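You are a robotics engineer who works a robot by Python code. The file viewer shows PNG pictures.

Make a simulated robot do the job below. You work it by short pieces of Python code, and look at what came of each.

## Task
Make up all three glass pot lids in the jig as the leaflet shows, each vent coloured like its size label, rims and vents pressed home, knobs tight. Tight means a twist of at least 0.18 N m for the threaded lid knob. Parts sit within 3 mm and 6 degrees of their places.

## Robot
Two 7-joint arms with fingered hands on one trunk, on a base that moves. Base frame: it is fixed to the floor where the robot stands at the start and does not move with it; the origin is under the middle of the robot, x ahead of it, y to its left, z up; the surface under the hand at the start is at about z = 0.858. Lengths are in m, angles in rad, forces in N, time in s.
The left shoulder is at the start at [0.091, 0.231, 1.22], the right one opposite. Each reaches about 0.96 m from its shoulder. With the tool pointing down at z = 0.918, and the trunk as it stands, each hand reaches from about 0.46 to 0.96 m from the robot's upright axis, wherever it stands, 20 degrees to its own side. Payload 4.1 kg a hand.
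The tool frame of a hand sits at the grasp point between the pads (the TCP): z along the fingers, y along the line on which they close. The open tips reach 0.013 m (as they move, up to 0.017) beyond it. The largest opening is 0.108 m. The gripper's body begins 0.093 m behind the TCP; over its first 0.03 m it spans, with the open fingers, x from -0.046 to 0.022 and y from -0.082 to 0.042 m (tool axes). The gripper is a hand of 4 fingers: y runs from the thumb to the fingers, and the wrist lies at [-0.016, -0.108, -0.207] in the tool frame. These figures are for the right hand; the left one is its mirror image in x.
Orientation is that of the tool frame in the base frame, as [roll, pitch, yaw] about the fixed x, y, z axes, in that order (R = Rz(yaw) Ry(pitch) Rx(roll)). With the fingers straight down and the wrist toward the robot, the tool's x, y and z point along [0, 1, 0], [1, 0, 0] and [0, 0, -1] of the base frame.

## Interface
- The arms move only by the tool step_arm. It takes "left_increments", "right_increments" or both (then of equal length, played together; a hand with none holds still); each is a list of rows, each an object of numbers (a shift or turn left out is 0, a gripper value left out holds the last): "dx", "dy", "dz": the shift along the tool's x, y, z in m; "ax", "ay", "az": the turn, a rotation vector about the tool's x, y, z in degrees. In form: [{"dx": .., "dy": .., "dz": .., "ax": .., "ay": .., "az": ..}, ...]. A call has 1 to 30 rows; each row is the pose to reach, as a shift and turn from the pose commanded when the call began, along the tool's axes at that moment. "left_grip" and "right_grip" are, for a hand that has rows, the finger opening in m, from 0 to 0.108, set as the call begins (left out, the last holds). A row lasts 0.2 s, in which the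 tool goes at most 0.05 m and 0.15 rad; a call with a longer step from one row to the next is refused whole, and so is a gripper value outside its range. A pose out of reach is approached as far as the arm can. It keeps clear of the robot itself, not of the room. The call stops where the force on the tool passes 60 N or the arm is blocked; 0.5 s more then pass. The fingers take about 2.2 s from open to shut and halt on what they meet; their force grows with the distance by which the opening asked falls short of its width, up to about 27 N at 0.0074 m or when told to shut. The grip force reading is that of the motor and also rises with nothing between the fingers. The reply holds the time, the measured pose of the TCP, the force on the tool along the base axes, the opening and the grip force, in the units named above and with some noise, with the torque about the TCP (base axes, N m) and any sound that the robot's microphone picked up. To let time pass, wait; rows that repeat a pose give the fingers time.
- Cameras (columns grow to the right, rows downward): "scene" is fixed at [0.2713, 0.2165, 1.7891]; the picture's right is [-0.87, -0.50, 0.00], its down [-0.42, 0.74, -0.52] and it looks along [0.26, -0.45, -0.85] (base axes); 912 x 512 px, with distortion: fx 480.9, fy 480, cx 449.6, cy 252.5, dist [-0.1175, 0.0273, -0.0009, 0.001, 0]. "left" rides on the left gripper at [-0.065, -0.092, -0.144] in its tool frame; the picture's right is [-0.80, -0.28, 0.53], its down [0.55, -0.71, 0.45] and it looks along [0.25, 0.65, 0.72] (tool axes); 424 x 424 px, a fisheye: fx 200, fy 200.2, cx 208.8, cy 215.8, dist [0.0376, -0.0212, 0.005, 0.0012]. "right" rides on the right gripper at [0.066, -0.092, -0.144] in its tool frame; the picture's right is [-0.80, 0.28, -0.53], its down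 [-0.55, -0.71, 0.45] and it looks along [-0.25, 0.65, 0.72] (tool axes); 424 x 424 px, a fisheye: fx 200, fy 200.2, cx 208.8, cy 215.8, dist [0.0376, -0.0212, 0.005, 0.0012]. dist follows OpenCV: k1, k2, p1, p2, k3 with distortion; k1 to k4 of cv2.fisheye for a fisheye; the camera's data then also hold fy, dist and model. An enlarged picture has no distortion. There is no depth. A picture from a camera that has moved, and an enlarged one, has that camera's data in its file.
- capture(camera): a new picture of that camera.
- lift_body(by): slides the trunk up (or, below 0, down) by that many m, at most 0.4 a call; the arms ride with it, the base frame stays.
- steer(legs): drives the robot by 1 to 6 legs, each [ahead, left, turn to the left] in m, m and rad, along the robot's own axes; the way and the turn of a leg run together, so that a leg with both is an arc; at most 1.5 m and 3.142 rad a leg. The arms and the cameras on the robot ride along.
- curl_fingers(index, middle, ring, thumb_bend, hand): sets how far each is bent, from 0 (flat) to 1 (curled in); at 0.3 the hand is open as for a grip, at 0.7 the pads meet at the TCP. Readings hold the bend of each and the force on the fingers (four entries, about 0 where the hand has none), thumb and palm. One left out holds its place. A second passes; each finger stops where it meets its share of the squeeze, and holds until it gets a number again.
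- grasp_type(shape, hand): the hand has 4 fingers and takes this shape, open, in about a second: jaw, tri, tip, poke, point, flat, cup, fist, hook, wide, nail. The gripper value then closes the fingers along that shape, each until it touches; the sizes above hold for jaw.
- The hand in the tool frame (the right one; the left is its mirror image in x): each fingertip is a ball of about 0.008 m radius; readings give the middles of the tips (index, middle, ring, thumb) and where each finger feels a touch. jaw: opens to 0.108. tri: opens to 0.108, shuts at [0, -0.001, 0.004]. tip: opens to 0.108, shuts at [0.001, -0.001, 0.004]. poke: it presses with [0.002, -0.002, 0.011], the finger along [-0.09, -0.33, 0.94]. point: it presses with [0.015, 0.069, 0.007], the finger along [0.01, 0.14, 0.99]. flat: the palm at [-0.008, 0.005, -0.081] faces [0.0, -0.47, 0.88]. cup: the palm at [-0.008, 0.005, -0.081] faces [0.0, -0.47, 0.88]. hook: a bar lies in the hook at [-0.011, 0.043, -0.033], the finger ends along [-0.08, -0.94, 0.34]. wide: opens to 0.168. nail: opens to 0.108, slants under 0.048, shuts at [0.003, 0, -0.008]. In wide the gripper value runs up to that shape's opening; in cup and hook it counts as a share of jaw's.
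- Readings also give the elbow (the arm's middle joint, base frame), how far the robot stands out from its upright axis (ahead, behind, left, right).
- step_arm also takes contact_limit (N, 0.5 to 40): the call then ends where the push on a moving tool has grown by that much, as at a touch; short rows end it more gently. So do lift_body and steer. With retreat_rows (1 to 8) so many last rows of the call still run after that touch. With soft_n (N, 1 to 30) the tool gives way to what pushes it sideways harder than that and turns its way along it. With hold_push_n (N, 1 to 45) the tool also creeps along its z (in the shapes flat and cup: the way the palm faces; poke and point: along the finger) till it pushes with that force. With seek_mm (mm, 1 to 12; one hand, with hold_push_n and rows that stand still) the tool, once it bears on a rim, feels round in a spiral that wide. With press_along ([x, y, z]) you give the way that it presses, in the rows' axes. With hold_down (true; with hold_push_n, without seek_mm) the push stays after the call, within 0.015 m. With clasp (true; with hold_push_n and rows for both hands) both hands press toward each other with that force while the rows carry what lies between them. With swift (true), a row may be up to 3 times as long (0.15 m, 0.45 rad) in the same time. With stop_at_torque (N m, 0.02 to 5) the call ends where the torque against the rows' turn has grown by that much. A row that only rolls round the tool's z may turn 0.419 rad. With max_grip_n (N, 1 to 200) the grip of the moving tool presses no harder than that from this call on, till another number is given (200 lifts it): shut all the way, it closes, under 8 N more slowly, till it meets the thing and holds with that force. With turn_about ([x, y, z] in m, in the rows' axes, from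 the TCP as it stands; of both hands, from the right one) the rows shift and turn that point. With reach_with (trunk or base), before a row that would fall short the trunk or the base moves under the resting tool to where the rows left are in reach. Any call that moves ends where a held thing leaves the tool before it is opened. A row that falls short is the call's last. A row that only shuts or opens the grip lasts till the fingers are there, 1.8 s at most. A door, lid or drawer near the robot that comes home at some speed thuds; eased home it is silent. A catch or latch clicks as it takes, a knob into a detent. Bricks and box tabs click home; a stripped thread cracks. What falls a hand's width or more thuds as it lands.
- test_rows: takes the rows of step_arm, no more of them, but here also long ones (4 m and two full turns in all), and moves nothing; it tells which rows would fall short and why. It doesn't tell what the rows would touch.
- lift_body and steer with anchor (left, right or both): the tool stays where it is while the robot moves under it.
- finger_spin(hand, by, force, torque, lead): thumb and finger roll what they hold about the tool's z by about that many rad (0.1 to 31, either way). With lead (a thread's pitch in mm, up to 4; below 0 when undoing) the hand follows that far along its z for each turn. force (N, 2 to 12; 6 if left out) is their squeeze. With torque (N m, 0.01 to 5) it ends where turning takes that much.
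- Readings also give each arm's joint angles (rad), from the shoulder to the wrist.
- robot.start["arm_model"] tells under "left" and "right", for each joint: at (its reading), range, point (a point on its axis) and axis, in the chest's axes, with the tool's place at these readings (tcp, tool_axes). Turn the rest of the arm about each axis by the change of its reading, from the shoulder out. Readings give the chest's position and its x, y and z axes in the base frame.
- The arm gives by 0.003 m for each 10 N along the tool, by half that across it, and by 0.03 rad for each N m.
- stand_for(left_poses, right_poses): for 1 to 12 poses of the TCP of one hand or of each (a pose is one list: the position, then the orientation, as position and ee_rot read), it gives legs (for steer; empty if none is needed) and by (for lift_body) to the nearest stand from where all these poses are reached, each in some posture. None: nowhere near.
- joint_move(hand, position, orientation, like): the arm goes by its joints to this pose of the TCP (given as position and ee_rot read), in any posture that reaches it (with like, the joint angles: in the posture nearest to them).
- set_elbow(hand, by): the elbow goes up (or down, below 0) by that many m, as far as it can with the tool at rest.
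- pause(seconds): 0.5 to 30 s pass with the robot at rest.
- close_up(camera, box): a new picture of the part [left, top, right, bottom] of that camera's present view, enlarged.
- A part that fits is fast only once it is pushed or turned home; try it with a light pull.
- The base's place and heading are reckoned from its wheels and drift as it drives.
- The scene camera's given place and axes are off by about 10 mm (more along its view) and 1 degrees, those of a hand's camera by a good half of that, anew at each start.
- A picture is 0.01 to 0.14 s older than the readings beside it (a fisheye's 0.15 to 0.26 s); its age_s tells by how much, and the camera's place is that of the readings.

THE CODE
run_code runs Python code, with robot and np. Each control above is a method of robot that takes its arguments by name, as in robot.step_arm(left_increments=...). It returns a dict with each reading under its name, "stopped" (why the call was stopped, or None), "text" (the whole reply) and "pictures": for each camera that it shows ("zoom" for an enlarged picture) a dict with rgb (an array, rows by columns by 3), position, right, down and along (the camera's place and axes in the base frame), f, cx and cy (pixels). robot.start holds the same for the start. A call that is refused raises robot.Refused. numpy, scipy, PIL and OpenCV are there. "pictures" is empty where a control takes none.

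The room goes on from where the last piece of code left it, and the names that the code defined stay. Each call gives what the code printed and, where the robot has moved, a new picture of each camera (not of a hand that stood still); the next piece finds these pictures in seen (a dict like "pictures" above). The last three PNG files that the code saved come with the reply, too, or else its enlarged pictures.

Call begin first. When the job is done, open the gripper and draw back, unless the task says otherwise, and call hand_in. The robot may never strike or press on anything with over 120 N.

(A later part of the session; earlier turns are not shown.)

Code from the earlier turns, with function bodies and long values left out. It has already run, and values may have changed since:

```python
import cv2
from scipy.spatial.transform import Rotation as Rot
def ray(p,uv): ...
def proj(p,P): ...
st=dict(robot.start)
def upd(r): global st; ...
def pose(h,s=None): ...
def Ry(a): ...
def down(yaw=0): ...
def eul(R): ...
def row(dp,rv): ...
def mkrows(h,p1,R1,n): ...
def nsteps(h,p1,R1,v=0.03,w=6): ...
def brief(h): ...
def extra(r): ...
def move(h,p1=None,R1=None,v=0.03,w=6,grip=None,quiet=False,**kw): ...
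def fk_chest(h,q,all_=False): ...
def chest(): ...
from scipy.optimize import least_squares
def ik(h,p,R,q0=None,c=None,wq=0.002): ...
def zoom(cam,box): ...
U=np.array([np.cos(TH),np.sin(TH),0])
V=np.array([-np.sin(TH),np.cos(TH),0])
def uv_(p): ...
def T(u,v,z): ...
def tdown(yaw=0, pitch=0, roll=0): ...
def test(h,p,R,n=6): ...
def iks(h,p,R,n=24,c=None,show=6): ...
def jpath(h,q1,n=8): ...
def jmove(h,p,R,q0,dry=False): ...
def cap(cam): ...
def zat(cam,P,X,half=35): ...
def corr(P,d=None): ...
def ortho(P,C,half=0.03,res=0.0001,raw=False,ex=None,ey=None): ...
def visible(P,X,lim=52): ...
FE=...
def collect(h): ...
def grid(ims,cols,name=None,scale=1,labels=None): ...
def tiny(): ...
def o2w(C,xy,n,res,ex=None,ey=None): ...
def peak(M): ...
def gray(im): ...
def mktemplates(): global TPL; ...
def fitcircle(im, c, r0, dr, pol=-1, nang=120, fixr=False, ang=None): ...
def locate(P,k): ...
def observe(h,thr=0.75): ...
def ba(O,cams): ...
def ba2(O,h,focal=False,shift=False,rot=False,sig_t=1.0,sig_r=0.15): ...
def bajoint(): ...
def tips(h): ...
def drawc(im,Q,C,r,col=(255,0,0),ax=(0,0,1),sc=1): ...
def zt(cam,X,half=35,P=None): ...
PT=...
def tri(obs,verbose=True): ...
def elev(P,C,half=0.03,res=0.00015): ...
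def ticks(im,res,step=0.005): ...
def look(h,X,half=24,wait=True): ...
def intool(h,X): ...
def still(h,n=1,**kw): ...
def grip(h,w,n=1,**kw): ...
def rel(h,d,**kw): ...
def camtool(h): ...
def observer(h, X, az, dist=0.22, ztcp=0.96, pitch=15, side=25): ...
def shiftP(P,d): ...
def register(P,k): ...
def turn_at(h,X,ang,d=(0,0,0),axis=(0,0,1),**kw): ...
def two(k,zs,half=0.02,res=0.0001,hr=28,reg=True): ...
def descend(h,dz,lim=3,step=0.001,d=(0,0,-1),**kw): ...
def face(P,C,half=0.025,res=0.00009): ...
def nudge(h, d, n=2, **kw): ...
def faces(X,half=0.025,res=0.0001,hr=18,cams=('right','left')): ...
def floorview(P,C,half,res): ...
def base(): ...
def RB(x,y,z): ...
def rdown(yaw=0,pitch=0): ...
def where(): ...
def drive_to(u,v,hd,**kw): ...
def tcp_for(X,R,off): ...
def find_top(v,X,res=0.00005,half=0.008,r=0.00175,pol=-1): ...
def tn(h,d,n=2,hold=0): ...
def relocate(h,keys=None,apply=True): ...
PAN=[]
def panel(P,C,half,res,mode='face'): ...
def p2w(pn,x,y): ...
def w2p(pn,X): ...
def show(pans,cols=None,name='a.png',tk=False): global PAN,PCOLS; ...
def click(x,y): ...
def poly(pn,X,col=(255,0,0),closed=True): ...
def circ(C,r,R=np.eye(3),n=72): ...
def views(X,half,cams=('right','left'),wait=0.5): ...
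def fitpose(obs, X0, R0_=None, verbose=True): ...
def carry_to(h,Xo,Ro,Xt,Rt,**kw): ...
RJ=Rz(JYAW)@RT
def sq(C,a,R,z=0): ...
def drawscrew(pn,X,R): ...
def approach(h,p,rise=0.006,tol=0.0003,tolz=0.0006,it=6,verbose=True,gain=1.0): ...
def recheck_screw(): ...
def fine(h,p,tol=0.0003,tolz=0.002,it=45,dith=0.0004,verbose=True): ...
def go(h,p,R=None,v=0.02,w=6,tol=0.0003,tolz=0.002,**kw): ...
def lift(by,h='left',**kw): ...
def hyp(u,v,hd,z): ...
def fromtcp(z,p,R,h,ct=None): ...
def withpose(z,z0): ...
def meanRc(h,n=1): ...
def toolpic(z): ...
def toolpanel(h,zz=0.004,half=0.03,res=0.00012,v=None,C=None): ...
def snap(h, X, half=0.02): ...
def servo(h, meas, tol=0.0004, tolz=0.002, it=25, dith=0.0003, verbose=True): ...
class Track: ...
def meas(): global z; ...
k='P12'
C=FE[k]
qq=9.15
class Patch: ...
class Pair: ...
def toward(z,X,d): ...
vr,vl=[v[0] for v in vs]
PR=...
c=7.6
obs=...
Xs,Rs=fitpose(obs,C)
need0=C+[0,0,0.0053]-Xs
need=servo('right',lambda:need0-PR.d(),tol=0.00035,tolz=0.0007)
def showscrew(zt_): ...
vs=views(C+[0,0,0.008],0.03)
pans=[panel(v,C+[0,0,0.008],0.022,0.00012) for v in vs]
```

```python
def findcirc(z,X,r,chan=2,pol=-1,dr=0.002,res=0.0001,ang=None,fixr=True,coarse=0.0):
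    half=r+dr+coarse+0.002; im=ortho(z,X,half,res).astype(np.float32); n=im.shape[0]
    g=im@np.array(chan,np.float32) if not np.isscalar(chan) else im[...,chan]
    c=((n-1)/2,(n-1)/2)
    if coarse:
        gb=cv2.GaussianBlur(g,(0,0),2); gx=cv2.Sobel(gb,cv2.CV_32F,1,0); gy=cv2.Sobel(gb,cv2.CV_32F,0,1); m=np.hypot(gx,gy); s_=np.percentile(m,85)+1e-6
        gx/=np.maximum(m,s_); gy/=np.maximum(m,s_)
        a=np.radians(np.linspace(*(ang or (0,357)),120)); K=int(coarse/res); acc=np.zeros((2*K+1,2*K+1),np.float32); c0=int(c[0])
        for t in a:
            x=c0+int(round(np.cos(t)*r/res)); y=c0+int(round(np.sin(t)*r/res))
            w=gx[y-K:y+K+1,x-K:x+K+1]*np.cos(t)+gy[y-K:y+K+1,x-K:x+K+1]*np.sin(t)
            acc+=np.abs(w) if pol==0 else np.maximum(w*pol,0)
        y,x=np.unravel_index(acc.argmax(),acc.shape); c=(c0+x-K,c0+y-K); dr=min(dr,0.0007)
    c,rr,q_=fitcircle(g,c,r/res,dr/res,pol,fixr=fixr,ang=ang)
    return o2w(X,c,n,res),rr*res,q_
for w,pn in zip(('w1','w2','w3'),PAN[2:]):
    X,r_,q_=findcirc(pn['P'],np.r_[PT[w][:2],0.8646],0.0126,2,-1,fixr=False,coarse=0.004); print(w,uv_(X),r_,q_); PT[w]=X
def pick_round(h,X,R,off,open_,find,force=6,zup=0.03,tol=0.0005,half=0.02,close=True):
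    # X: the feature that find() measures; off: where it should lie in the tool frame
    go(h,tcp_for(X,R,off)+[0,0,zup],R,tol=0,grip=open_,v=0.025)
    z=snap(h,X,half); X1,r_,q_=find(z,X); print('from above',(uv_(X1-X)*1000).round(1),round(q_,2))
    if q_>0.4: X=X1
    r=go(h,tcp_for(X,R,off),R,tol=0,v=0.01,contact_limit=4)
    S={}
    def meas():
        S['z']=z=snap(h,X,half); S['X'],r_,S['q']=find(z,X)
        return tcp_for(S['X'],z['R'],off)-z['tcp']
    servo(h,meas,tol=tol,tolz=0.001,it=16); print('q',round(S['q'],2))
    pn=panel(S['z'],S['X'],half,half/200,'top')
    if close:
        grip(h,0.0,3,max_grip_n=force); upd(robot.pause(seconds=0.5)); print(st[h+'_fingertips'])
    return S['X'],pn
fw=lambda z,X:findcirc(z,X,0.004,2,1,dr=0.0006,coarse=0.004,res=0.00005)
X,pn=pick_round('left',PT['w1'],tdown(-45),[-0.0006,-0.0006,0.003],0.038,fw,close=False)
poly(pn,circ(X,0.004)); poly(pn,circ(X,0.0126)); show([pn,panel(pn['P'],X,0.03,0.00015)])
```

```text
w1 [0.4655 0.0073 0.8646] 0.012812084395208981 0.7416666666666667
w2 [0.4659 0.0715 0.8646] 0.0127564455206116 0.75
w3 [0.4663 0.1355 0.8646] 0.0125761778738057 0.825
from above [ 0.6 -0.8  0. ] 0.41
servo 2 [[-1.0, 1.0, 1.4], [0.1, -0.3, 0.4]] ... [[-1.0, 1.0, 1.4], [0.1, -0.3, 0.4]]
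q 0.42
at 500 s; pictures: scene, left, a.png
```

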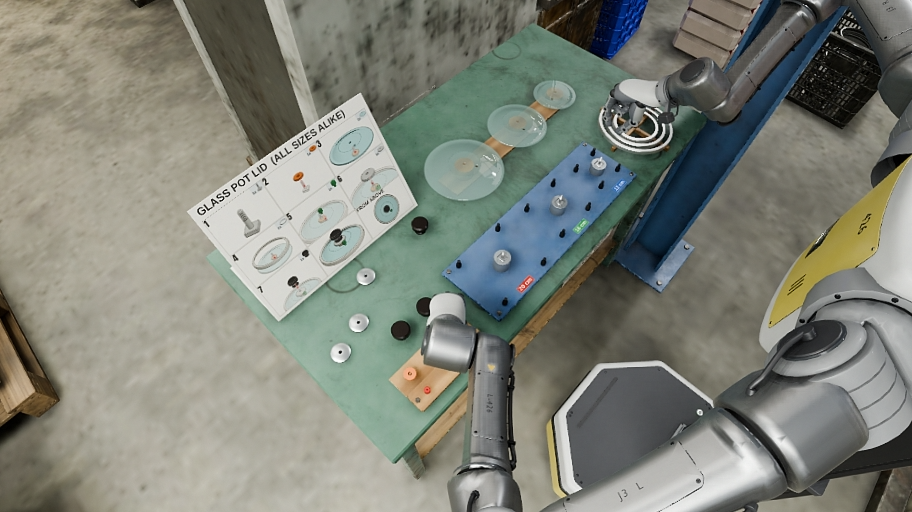

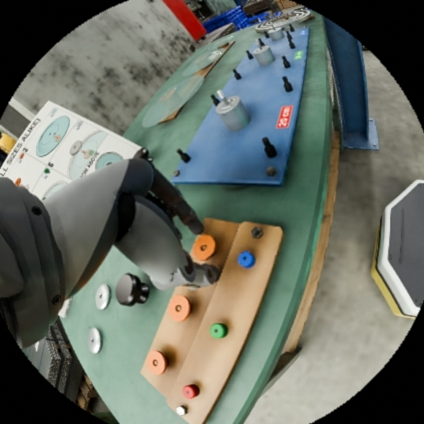

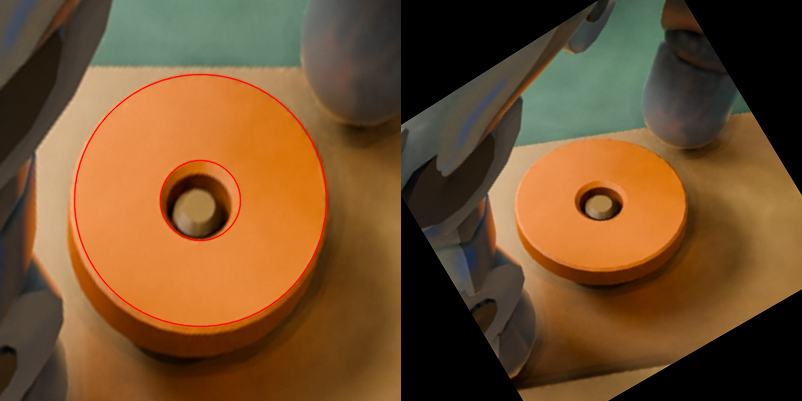

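```python
grip('left',0.0,3,max_grip_n=6); upd(robot.pause(seconds=0.5)); print(st['left_fingertips'])
rel('left',[0,0,0.015],v=0.005,contact_limit=5); rel('left',[0,0,0.07],quiet=True)
k='P20'; C=FE[k]
p,R=observer('right',C,65,ztcp=0.97); move('right',p+[0,0,0.05],R,quiet=True); move('right',p,R,quiet=True); print(st['right_joint angles'])
go('left',C+[0,0,0.045],tdown(-45),tol=0); brief('left')
vs=[register(v,k) for v in views(C+[0,0,0.02],0.045)]; print([v[1:] for v in vs]); vr,vl=[v[0] for v in vs]
show([panel(v,C+[0,0,0.025],0.035,0.00012) for v in (vr,vl)])
```

```text
left p [ 0.4572 -0.0954  0.8676] rot [179.9  -0.2  32.4] F [-0.1, -0.1, 0.4] T [0.0, -0.03, -0.03] w 0.0176 gf 5.7 ff [5.8, 0.1, 0.1, 0.0, 5.9, 0.1] | stop: None
[[0.0002, 0.0166, 0.0051], [0.0092, -0.003, -0.0633], [0.0271, -0.0054, -0.0703], [0.0009, -0.019, 0.0035]]
left p [ 0.4569 -0.0956  0.884 ] rot [-180.     0.2   32.5] F [0.3, -0.3, 0.3] T [0.02, -0.02, 0.0] w 0.0177 gf 6.3 ff [5.7, 0.1, 0.0, 0.0, 5.7, 0.1] | stop: None
[1.265, 0.867, -1.885, 1.888, -0.133, -0.557, 1.777]
left p [ 0.4457 -0.2858  0.9402] rot [-179.9   -0.4   32.4] F [-0.8, -0.5, 0.8] T [-0.03, 0.01, -0.04] w 0.0177 gf 5.8 ff [5.8, 0.1, 0.0, 0.0, 5.8, 0.0] | stop: None
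[(array([-2.29, -5.17,  0.  ]), 0.83), (array([ 1.85, -0.76,  0.  ]), 0.68)]
at 512 s; pictures: scene, right, left, a.png
```

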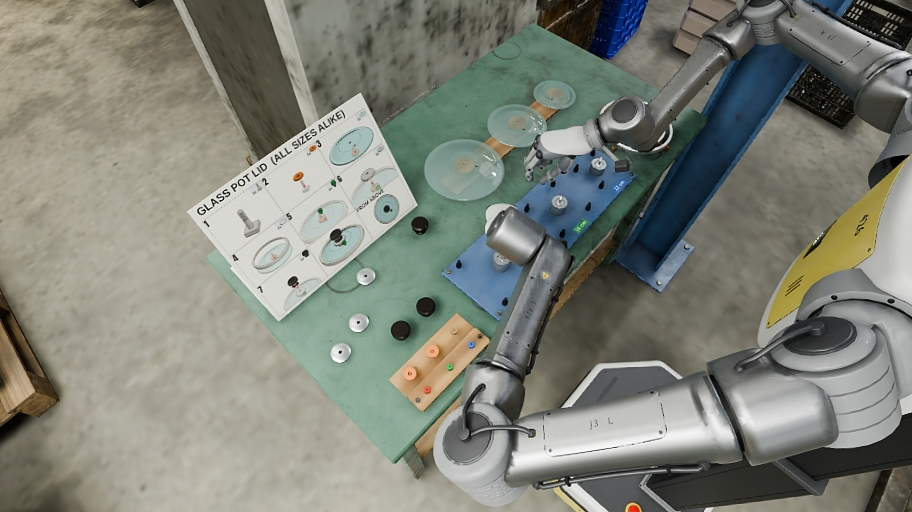

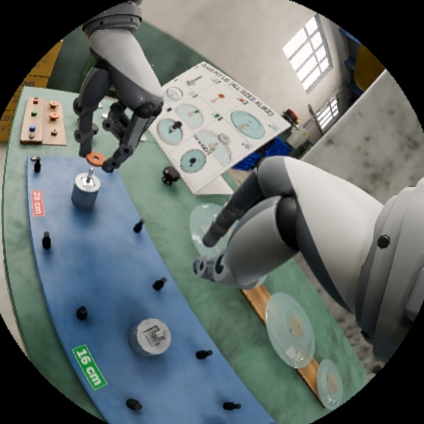

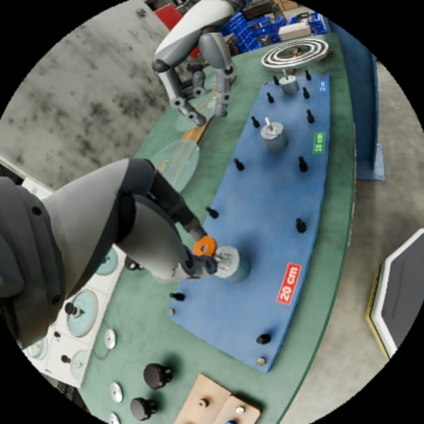

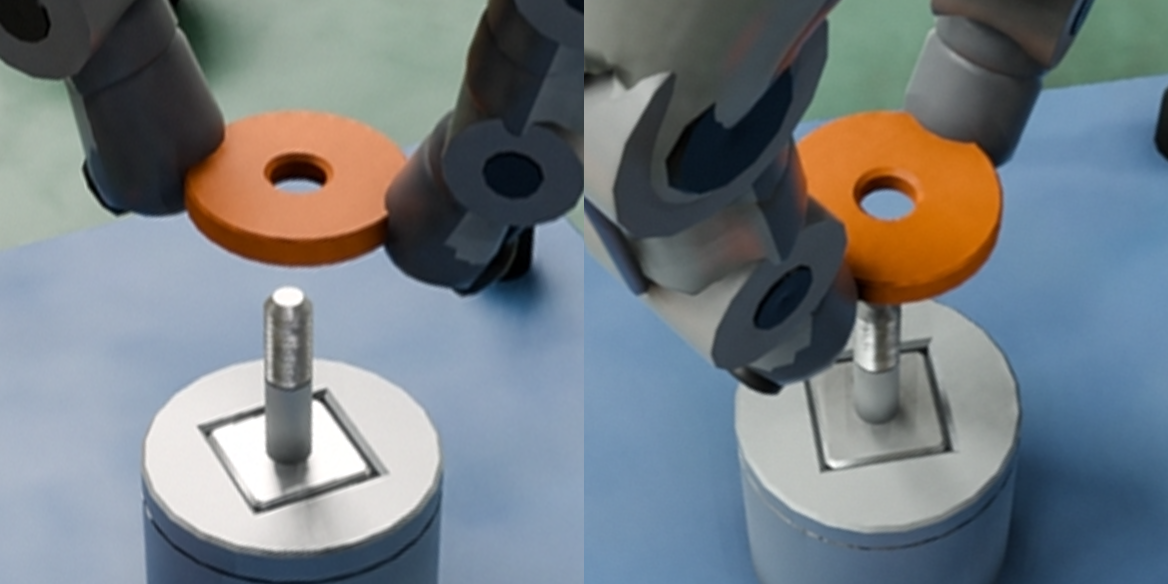

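```python
def tri_circ(vs,X,find,it=2):
    X=np.array(X)
    for i in range(it):
        obs=[]; qs=[]
        for v in vs:
            Y,r_,q_=find(v,X); obs.append((v,proj(corr(v),Y)[0])); qs.append(round(q_,2))
        X=tri(obs,verbose=(i==it-1))
    print('   q',qs); return X
fw=lambda z,X:findcirc(z,X,0.004,0,1,dr=0.0006,coarse=0.004,res=0.00007)
fwo=lambda z,X:findcirc(z,X,0.0127,[1,0.3,-1.0],-1,dr=0.0007,coarse=0.004,res=0.0001)
Xh=tri([click(298,168),click(888,192)]); Xb=tri([click(289,450),click(877,406)]); print(uv_(Xh-C)*1000,uv_(Xb-C)*1000)
Xh2=tri_circ([vr,vl],Xh,fw); print(uv_(Xh2-C)*1000)
tiny()
```

```text
tri [ 0.4951 -0.1812  0.9379] miss mm [0.21, 0.21]
tri [ 0.4947 -0.18    0.8945] miss mm [0.07, 0.07]
[ 0.0404 -1.3737 43.5406] [-0.3601 -0.154   0.1521]
tri [ 0.4951 -0.1814  0.9376] miss mm [0.03, 0.03]
   q [np.float64(0.54), np.float64(0.42)]
[ 0.0922 -1.5505 43.2571]
at 512 s; pictures: t.png
```

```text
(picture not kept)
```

```python
def regviews(k,Xc,half,verbose=True):
    vs=[register(v,k) for v in views(Xc,half)]
    if verbose: print([v[1:] for v in vs])
    return [v[0] for v in vs]
def washer_on(k,Xh,Xb):
    C=FE[k]; goal=np.r_[Xb[:2],C[2]+0.0315]
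    nudge('left',goal-Xh+[0,0,0.002])
    vs=regviews(k,C+[0,0,0.015],0.045); Xh=tri_circ(vs,goal+[0,0,0.002],fw)
    PR=Pair('left',vs,C+[0,0,0.015],0.045,lambda z:(toward(z,C,0.019)-[0,0,0.002],0.022,0.006),lambda z:(Xh,0.014,0.006))
    servo('left',lambda:goal-Xh-PR.d(),tol=0.0005,tolz=0.0015); print(PR.q,PR.res)
    r=descend('left',0.018,2.5,step=0.002)
    return r
r=washer_on('P20',Xh2,Xb)
vs=views(C+[0,0,0.012],0.035); show([panel(v,C+[0,0,0.012],0.03,0.00015) for v in vs])
```

```text
[(array([-2.25, -5.34,  0.  ]), 0.83), (array([ 1.05, -0.17,  0.  ]), 0.5)]
tri [ 0.4948 -0.1808  0.9284] miss mm [0.45, 0.45]
   q [np.float64(0.54), np.float64(0.46)]
servo 2 [[-0.2, 0.8, -2.6], [-0.4, -0.2, 0.7]] ... [[-0.2, 0.8, -2.6], [-0.4, -0.2, 0.7]]
0.985487 5.28252910744939e-05
left p [ 0.4449 -0.285   0.9086] rot [-179.9   -0.3   32.4] F [0.0, -0.5, 0.6] T [-0.01, 0.0, 0.01] w 0.0166 gf 6.2 ff [5.5, 0.0, 0.1, 0.0, 5.5, 0.1] | stop: None
   moved [  0.6  -1.3 -18.6]
at 518 s; pictures: scene, left, a.png
```

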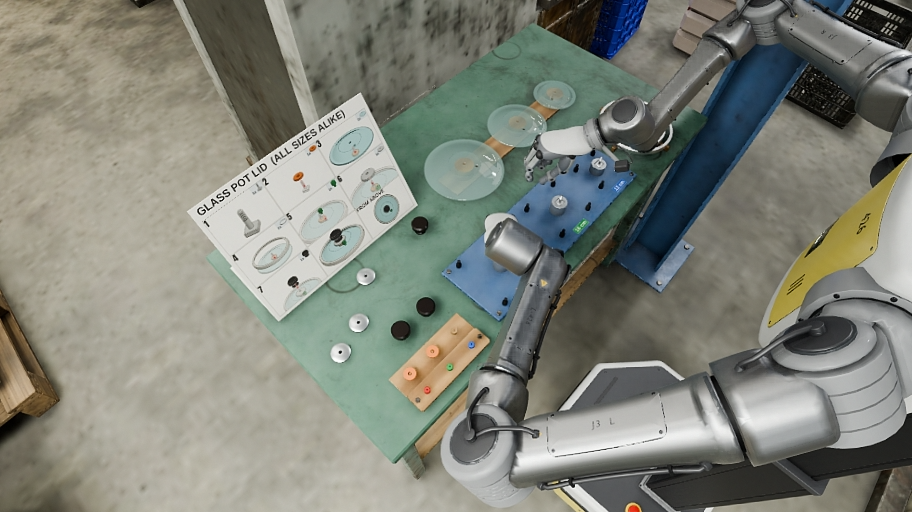

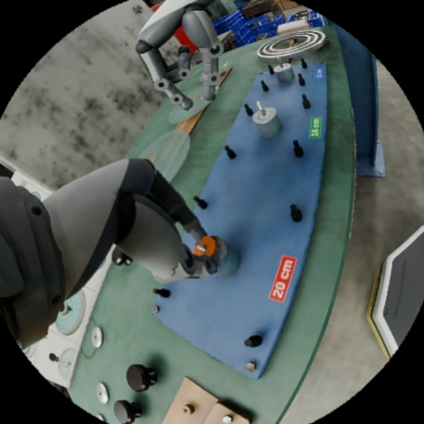

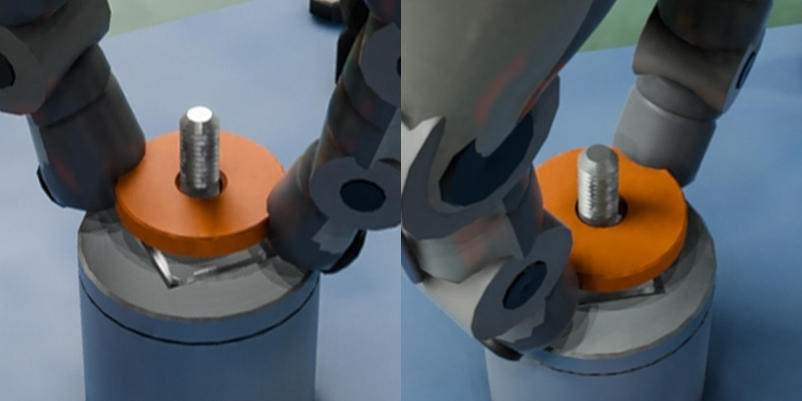

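```python
def release_check(k,w=0.036,up=0.05):
    grip('left',w,4); rel('left',[0,0,up],v=0.015,quiet=True)
    C=FE[k]; vs=views(C+[0,0,0.008],0.035); return [panel(v,C+[0,0,0.008],0.025,0.00015) for v in vs]
pans=release_check('P20')
def do_washer(w,k,yaw):
    C=FE[k]
    p,R=observer('right',C,65,ztcp=0.97); move('right',p+[0,0,0.02],R,quiet=True); move('right',p,R,quiet=True); print(st['right_joint angles'],uv_(np.array(st['right_elbow'])))
    move('left',np.r_[PT[w][:2],0.96],tdown(-45),quiet=True)
    X,pn=pick_round('left',PT[w],tdown(-45),[0.0,-0.0006,0.003],0.038,fw)
    assert 0.012<st['left_gripper_width']<0.028
    rel('left',[0,0,0.015],v=0.005,contact_limit=5,quiet=True); rel('left',[0,0,0.075],quiet=True)
    move('left',np.r_[C[:2],0.96],tdown(yaw),quiet=True); go('left',C+[0,0,0.045],tdown(yaw),tol=0); brief('left')
    vs=regviews(k,C+[0,0,0.02],0.045)
    Xh=tri_circ(vs,pose('left')[0]+[0,0,-0.003],fw); print(uv_(Xh-C)*1000)
    pp=[panel(v,C+[0,0,0.025],0.035,0.00015) for v in vs]
    for pn in pp: poly(pn,circ(Xh,0.004)); poly(pn,circ(Xh,0.0127)); poly(pn,circ(C+[0,0,0.024],0.00175),(0,255,0)); poly(pn,circ(C,0.003),(0,255,0))
    return Xh,pp
Xh,pp=do_washer('w2','P16',-50)
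show(pans+pp)
```

```text
left p [ 0.445  -0.2849  0.9089] rot [-180.    -0.4   32.4] F [0.4, 0.0, 0.3] T [0.0, -0.01, -0.03] w 0.0348 gf 0.0 ff [0.1, 0.0, 0.0, 0.1, 0.0, 0.0] | stop: None
[0.949, 1.269, -1.609, 1.798, -0.36, -0.105, 1.721] [ 0.2092 -0.8656  1.3033]
from above [ 0.3 -2.2  0. ] 0.42
servo 7 [[-0.3, -0.0, 1.3], [0.2, -0.6, -0.2]] ... [[0.4, 0.9, -1.0], [-0.4, -0.2, -0.9]]
q 0.42
left p [ 0.4716 -0.0344  0.8679] rot [-179.9    0.2   32.2] F [0.6, 0.2, 0.3] T [-0.01, -0.02, -0.01] w 0.0212 gf 5.9 ff [5.2, 0.0, 0.0, 0.0, 5.2, 0.0] | stop: None
[[-0.0016, 0.0167, 0.0039], [0.0087, -0.0033, -0.0625], [0.0274, -0.0054, -0.0712], [0.0008, -0.019, 0.0023]]
left p [ 0.3959 -0.4846  0.9348] rot [-179.6    0.1   27.3] F [-0.1, 0.6, 0.3] T [0.02, 0.0, -0.01] w 0.0212 gf 6.3 ff [4.8, 0.1, 0.1, 0.0, 4.8, 0.0] | stop: None
[(array([-1.43,  0.17,  0.  ]), 0.89), (array([ 1.81, -1.28,  0.  ]), 0.52)]
tri [ 0.4909 -0.3863  0.9329] miss mm [0.78, 0.78]
   q [np.float64(0.41), np.float64(0.42)]
[-2.5832  3.4658 42.0104]
at 548 s; pictures: scene, right, left, a.png
```

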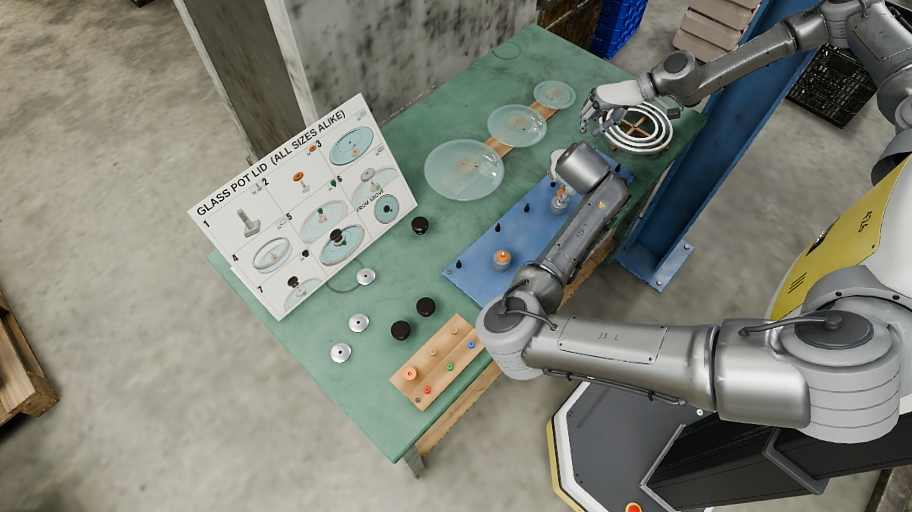

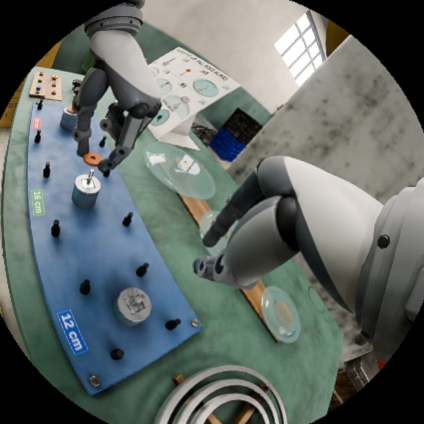

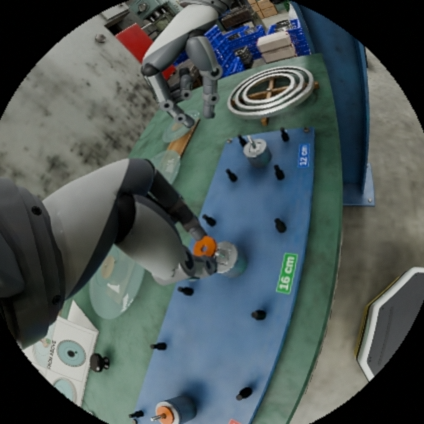

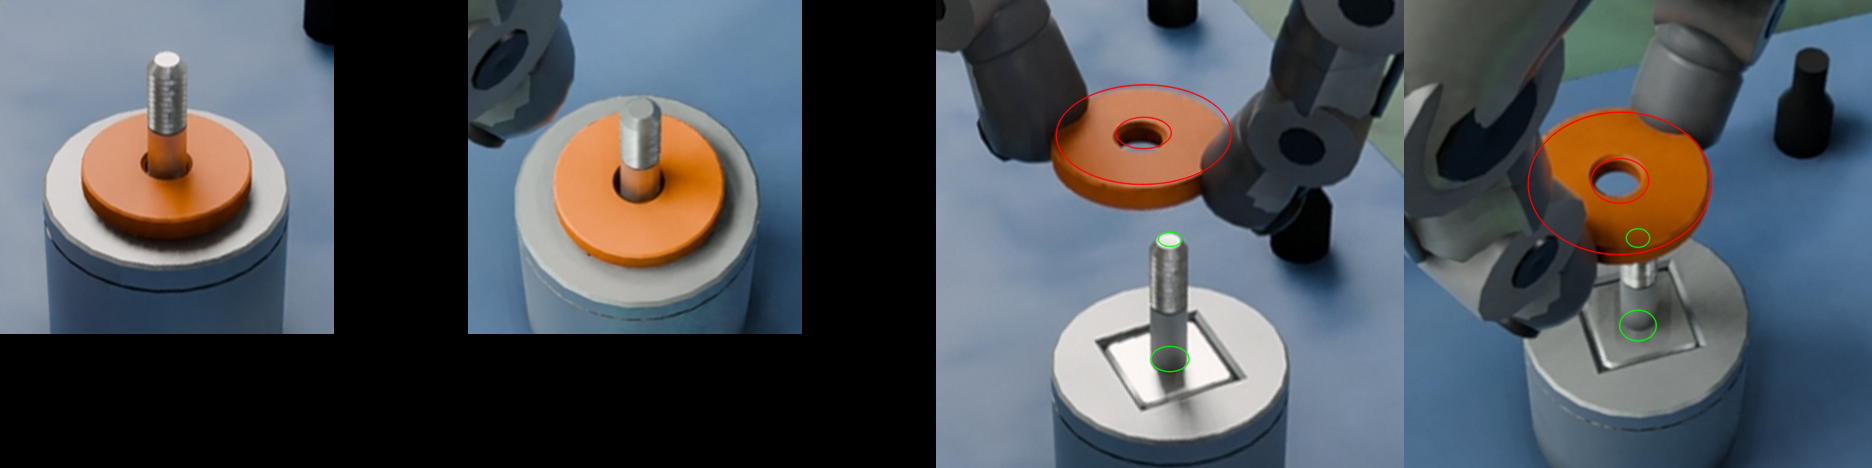

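```python
r=washer_on('P16',Xh,FE['P16'])
assert not r['stopped']
pans=release_check('P16')
Xh,pp=do_washer('w3','P12',-55)
show([panel(p['P'],p['C'],0.035,0.00015) for p in pans]+pp)
```

```text
[(array([-1.39,  0.19,  0.  ]), 0.86), (array([13.49, -5.21,  0.  ]), 0.4)]
tri [ 0.4948 -0.3875  0.9214] miss mm [1.88, 1.88]
   q [np.float64(0.56), np.float64(0.27)]
servo 2 [[-1.6, -2.5, 1.1], [0.0, -0.2, 1.3]] ... [[-1.6, -2.5, 1.1], [0.0, -0.2, 1.3]]
0.9828213 0.00040646191739831134
left p [ 0.3935 -0.4912  0.9179] rot [-179.6    0.1   27.3] F [0.5, -1.0, -0.3] T [-0.02, -0.02, 0.01] w 0.0197 gf 5.8 ff [4.8, 0.1, 0.0, 0.1, 5.0, 0.0] | stop: stopped in row 5 (left hand): the force on the tool changed by as much as was asked; the commanded pose now lies on the row's line, as far along as the tool got
   moved [-0.4  0.5 -7.6]
Traceback (most recent call last):
  File "code78", line 2, in <module>
    assert not r['stopped']
           ^^^^^^^^^^^^^^^^
AssertionError
at 553 s; pictures: scene, left, 1027_zoom.png, 1031_zoom.png, 1033_zoom.png
```

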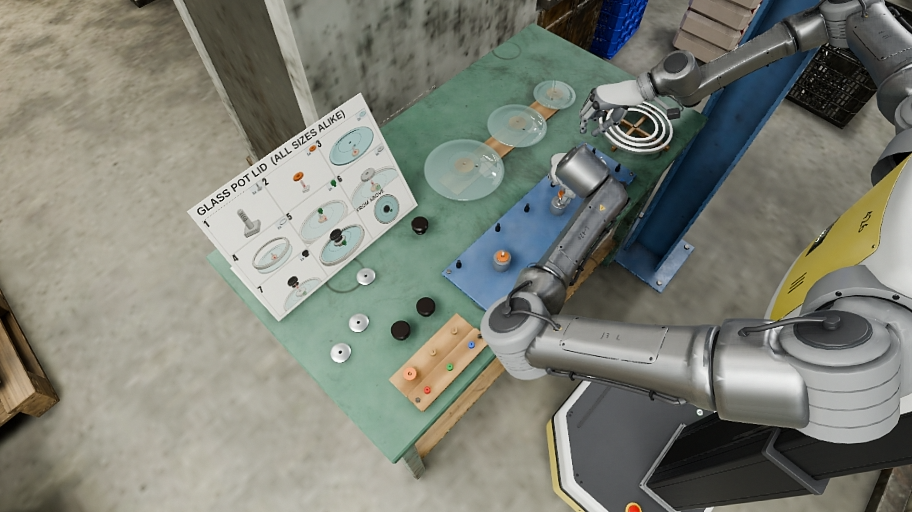

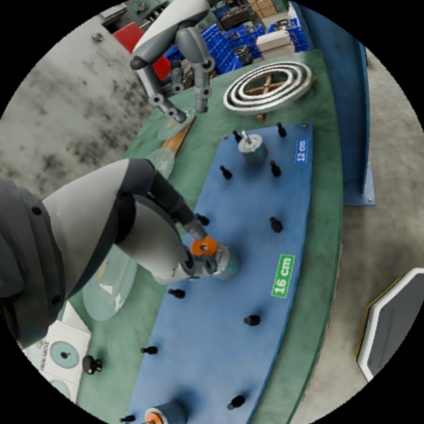

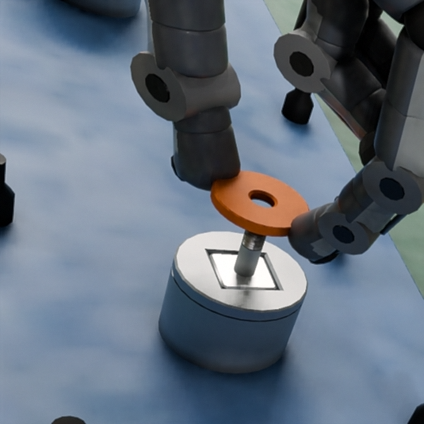

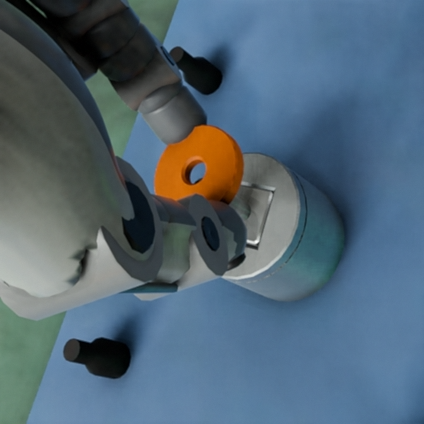

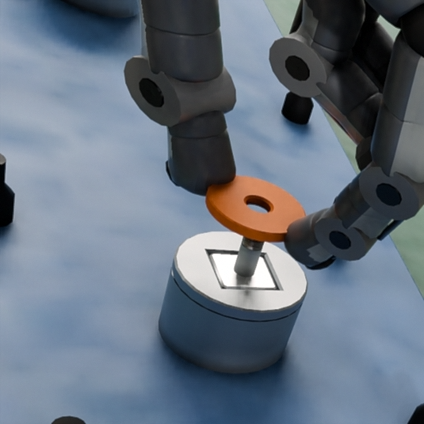

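```python
nudge('left',[0,0,0.012])
def arc_toward(z,X,w=80):
    d=corr(z)['position']-X; a=np.degrees(np.arctan2(d@(-U),d@(-V))); return (a-w,a+w)
def register(P,k):
    X,r_,q_=findcirc(P,FE[k],0.01835,0,-1,dr=0.0007,res=0.00015,coarse=0.007,ang=arc_toward(P,FE[k],95))
    return shiftP(P,FE[k]-X),(uv_(FE[k]-X)*1000).round(2),round(float(q_),2)
C=FE['P16']; vs=regviews('P16',C+[0,0,0.02],0.045)
Xh=tri_circ(vs,pose('left')[0]+[0,0,-0.003],fw); print(uv_(Xh-C)*1000)
def showwasher(vs,Xh,C):
    pp=[panel(v,C+[0,0,0.02],0.035,0.00013) for v in vs]
    for pn in pp: poly(pn,circ(Xh,0.004)); poly(pn,circ(Xh,0.0127)); poly(pn,circ(C+[0,0,0.024],0.00175),(0,255,0)); poly(pn,circ(C,0.003),(0,255,0)); poly(pn,circ(C,0.01835),(0,255,0))
    return pp
show(showwasher(vs,Xh,C))
```

```text
[(array([-1.41,  0.08,  0.  ]), 1.0), (array([ 0.64, -1.08,  0.  ]), 0.64)]
tri [ 0.4911 -0.3939  0.928 ] miss mm [0.39, 0.39]
   q [np.float64(0.34), np.float64(0.28)]
[-2.3889 -4.1326 37.125 ]
at 554 s; pictures: scene, left, a.png
```

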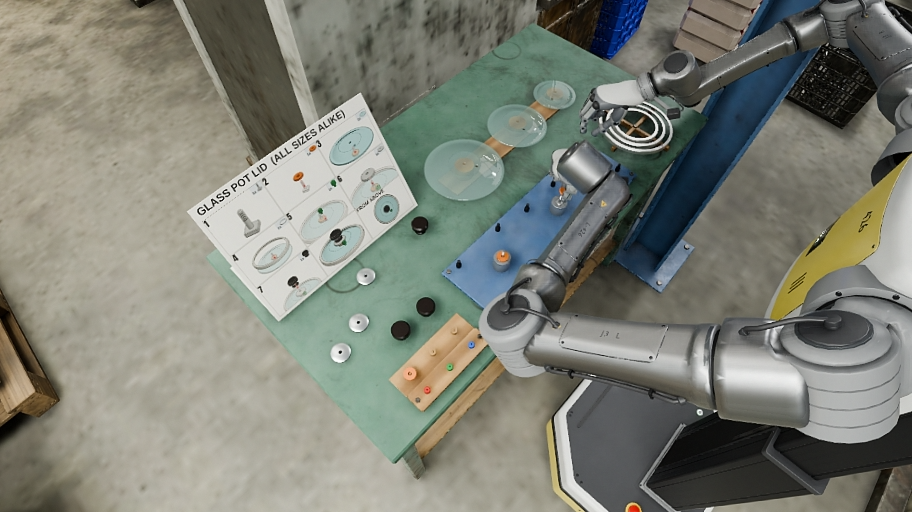

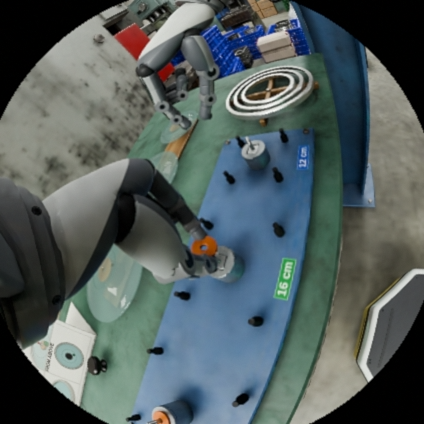

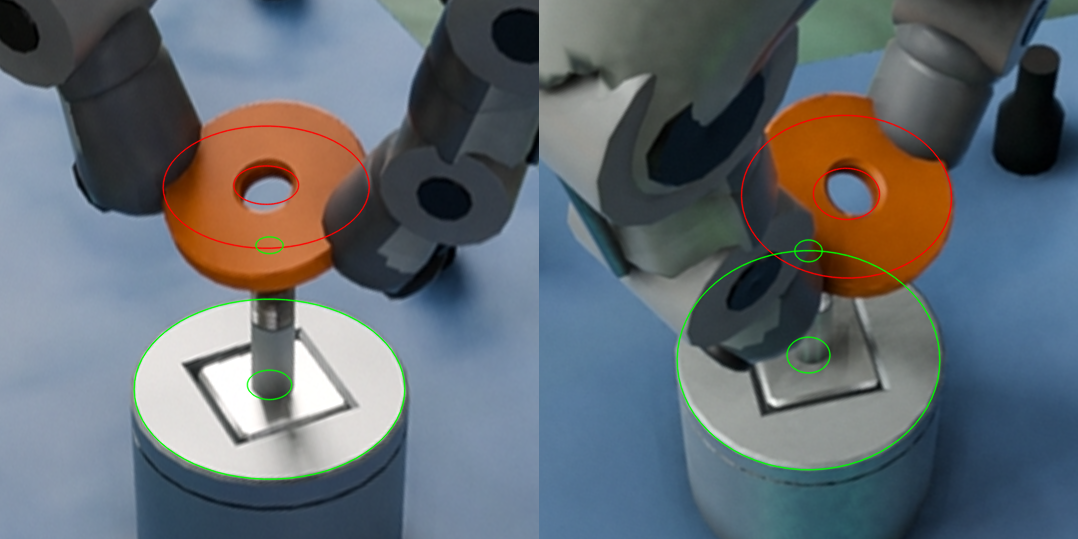

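```python
def fitring(obs,X0,n0=(0,0,1),cen=(),verbose=True):
    # obs: list of ((P,uv), radius, height along the normal); cen: list of ((P,uv), height)
    L=[(corr(o[0][0])['position'],ray(corr(o[0][0]),o[0][1])[0],o[1],o[2]) for o in obs]
    K=[(corr(o[0][0])['position'],ray(corr(o[0][0]),o[0][1])[0],o[1]) for o in cen]
    def nv(x): n=np.array([x[3],x[4],1.]); return n/np.linalg.norm(n)
    def f(x):
        n=nv(x); out=[]
        for c,d,r_,h_ in L:
            Xc=x[:3]+h_*n; Y=c+d*((Xc-c)@n)/(d@n); out.append((np.linalg.norm(Y-Xc)-r_)*1000)
        for c,d,h_ in K:
            e=x[:3]+h_*n-c; out+=list((e-d*(e@d))*1000)
        return np.array(out)
    s=least_squares(f,np.r_[X0,n0[0]/n0[2],n0[1]/n0[2]],x_scale=[1e-3]*3+[1e-2]*2,loss='soft_l1',f_scale=0.3)
    n=nv(s.x)
    if verbose: print('centre',uv_(s.x[:3]),'normal',uv_(n),'tilt',round(np.degrees(np.arccos(n[2])),1),'res',s.fun.round(2)[:24])
    return s.x[:3],n
def level_rot(n):
    a=np.cross(n,[0,0,1.]); s_=np.linalg.norm(a)
    return Rot.from_rotvec(a/max(s_,1e-9)*np.arcsin(s_)).as_matrix()
pts=[(275,102),(345,128),(168,205),(200,253),(255,275),(305,264),(830,94),(790,110),(950,190),(935,245),(880,280),(845,281)]
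Xh,n=fitring([(click(*p),0.0127,0) for p in pts],Xh,cen=[(click(266,183),0),(click(855,185),0)])
M=level_rot(n); print(pose('left')[1].T@Rot.from_matrix(M).as_rotvec(degrees=True))
p,R=pose('left'); tg=C+[0,0,0.042]; test('left',tg+M@(p-Xh),M@R); tiny()
```

```text
centre [ 0.4911 -0.3949  0.9287] normal [-0.2391 -0.2469  0.9391] tilt 20.1 res [-0.17 -0.47  0.02 -0.03  0.47 -0.03  0.42 -0.19 -0.07 -0.73 -0.35  0.1   0.28 -0.33 -0.12 -0.17  0.2  -0.21]
[ -2.0863 -19.9932   0.136 ]
[ 0.4937 -0.3878  0.9349] every row is in reach | q [ 0.82  0.48 -1.13  1.75  0.93 -0.86  0.54] 0.0 elb [0.31 0.05 1.13]
at 554 s; pictures: scene, t.png
```

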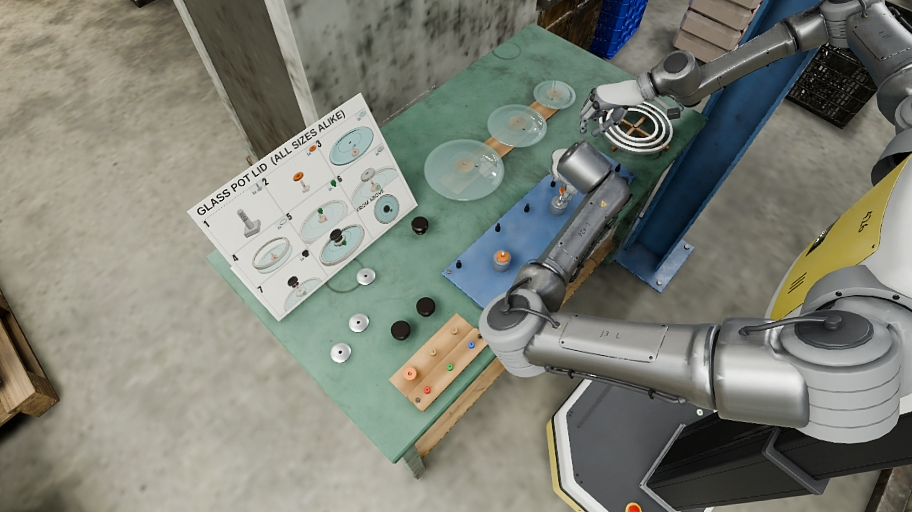

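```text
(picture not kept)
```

```python
go('left',tg+M@(p-Xh),M@R,tol=0,w=3,v=0.005)
vs=regviews('P16',C+[0,0,0.02],0.045)
Xh=tri_circ(vs,tg,fw); print(uv_(Xh-C)*1000)
show(showwasher(vs,Xh,C))
```

```text
[(array([-1.5 ,  0.08,  0.  ]), 0.99), (array([ 0.42, -1.08,  0.  ]), 0.66)]
tri [ 0.494  -0.388   0.9353] miss mm [0.23, 0.23]
   q [np.float64(0.36), np.float64(0.42)]
[ 0.547   1.7032 44.3967]
at 557 s; pictures: scene, left, a.png
```

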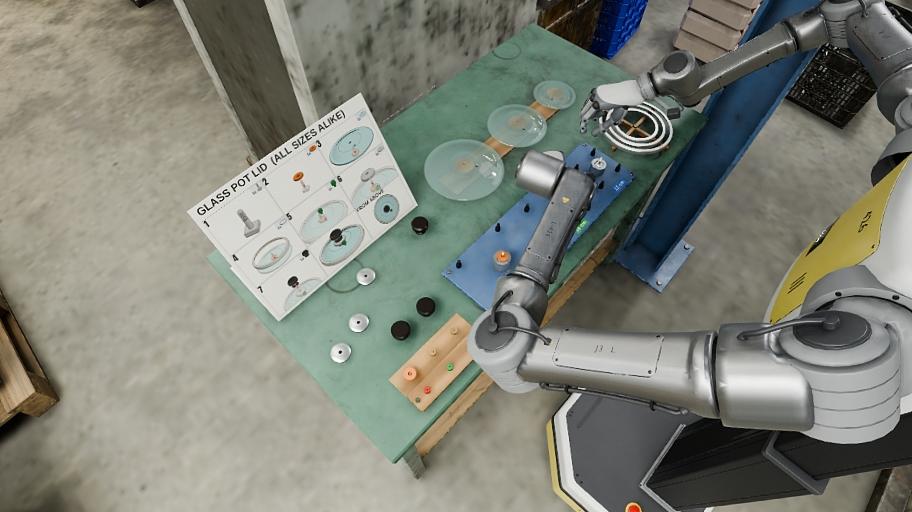

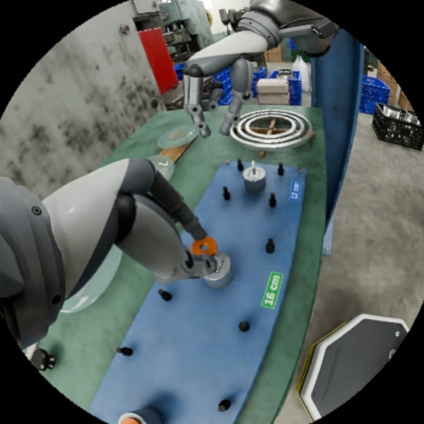

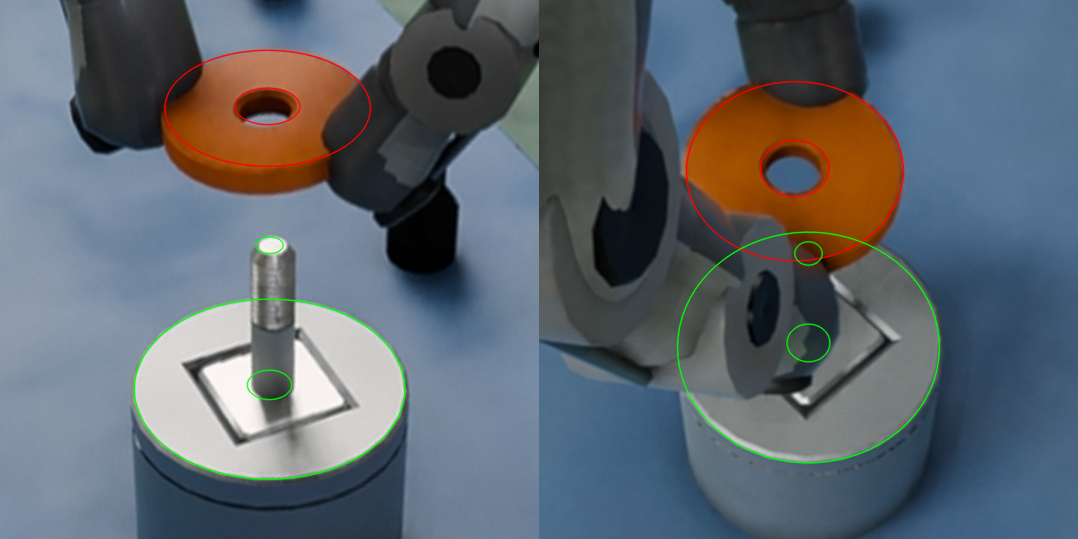

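```python
def washer_on(k,Xh,Xb,finder=None,hov=0.0315,down_=0.018,part=(0.014,0.006),tol=0.0005,h='left'):
    finder=finder or fw
    C=FE[k]; goal=np.r_[Xb[:2],C[2]+hov]
    nudge(h,goal-Xh+[0,0,0.002])
    vs=regviews(k,C+[0,0,0.015],0.045); Xh=tri_circ(vs,goal+[0,0,0.002],finder)
    assert np.linalg.norm(Xh-goal-[0,0,0.002])<0.004 and np.linalg.norm((Xh-goal)[:2])<0.0025,'far off'
    PR=Pair(h,vs,C+[0,0,0.015],0.045,lambda z:(toward(z,C,0.019)-[0,0,0.002],0.022,0.006),lambda z:(Xh,*part))
    servo(h,lambda:goal-Xh-PR.d(),tol=tol,tolz=0.0015); print(PR.q,PR.res)
    r=descend(h,down_,2.5,step=0.002)
    return r
r=washer_on('P16',Xh,FE['P16']+T(0.0004,-0.0003,0))
vs=views(C+[0,0,0.012],0.035); show([panel(v,C+[0,0,0.012],0.03,0.00015) for v in vs])
```

```text
[(array([-1.43,  0.18,  0.  ]), 0.97), (array([ 1.16, -0.63,  0.  ]), 0.67)]
tri [ 0.494  -0.391   0.9241] miss mm [0.29, 0.29]
   q [np.float64(0.39), np.float64(0.42)]
servo 4 [[-0.2, 0.9, -1.6], [-0.6, -0.3, -0.3]] ... [[0.6, 0.0, 0.4], [0.0, 0.4, -0.3]]
0.99349344 7.515834220356845e-05
left p [ 0.3976 -0.4859  0.9066] rot [178.4  20.1  26.6] F [-0.1, -0.7, 0.0] T [0.03, -0.01, 0.02] w 0.0205 gf 6.1 ff [4.6, 0.0, 0.1, 0.0, 4.6, 0.0] | stop: None
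   moved [ -0.2   1.7 -18.3]
at 566 s; pictures: scene, left, a.png
```

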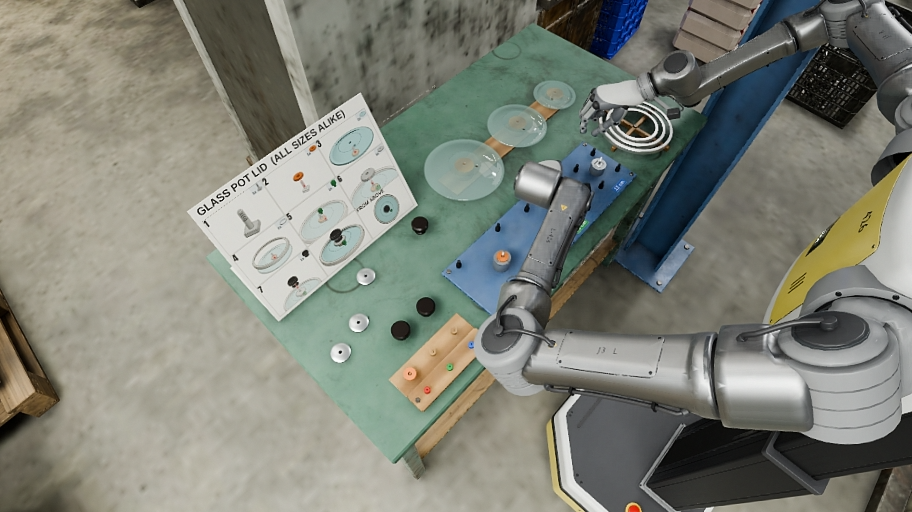

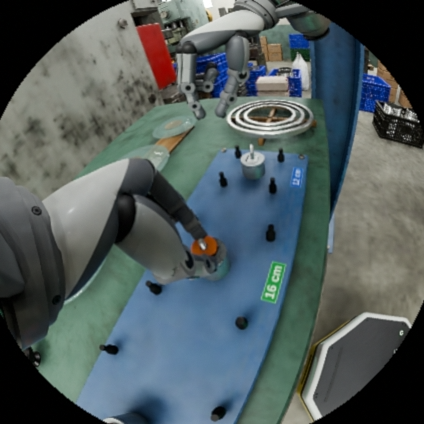

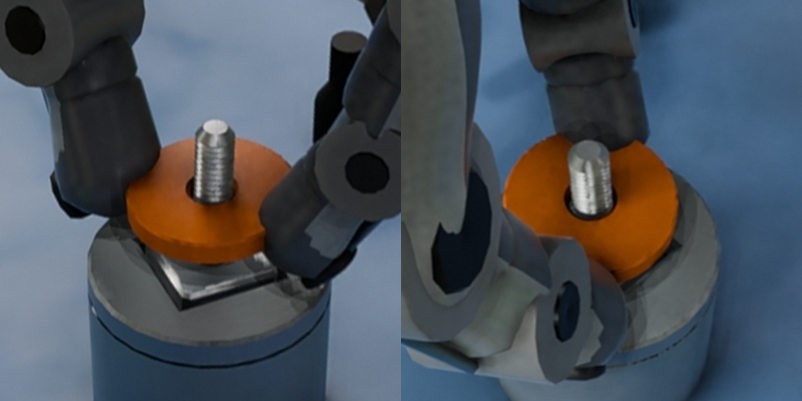

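```python
pans=release_check('P16')
move('left',T(0.5,-0.3,0.98),tdown(-45),quiet=True)
for az in (65,45,30):
    p,R=observer('right',FE['P12'],az,ztcp=0.97); test('right',p,R)
print(st['right_joint angles'])
show(pans)
```

```text
left p [ 0.3976 -0.4858  0.9067] rot [178.4  20.1  26.6] F [-1.0, -0.5, -1.0] T [0.0, -0.04, -0.02] w 0.037 gf 0.0 ff [0.0, 0.1, 0.0, 0.1, 0.1, 0.0] | stop: None
[ 0.5412 -0.726   0.97  ] every row is in reach | q [ 0.65  1.4  -1.29  1.52 -0.16  0.33  1.4 ] 0.0 elb [ 0.14 -0.9   1.3 ]
[ 0.4814 -0.7326  0.97  ] every row is in reach | q [ 0.31  1.5  -1.02  1.81 -0.45 -0.09  1.82] 0.0001 elb [ 0.07 -0.91  1.31]
[ 0.437  -0.7238  0.97  ] every row is in reach | q [ 0.62  1.61 -1.53  2.03 -0.58 -0.52  2.18] 0.0 elb [ 0.08 -0.91  1.36]
[0.941, 1.265, -1.604, 1.792, -0.363, -0.105, 1.719]
at 571 s; pictures: scene, left, a.png
```

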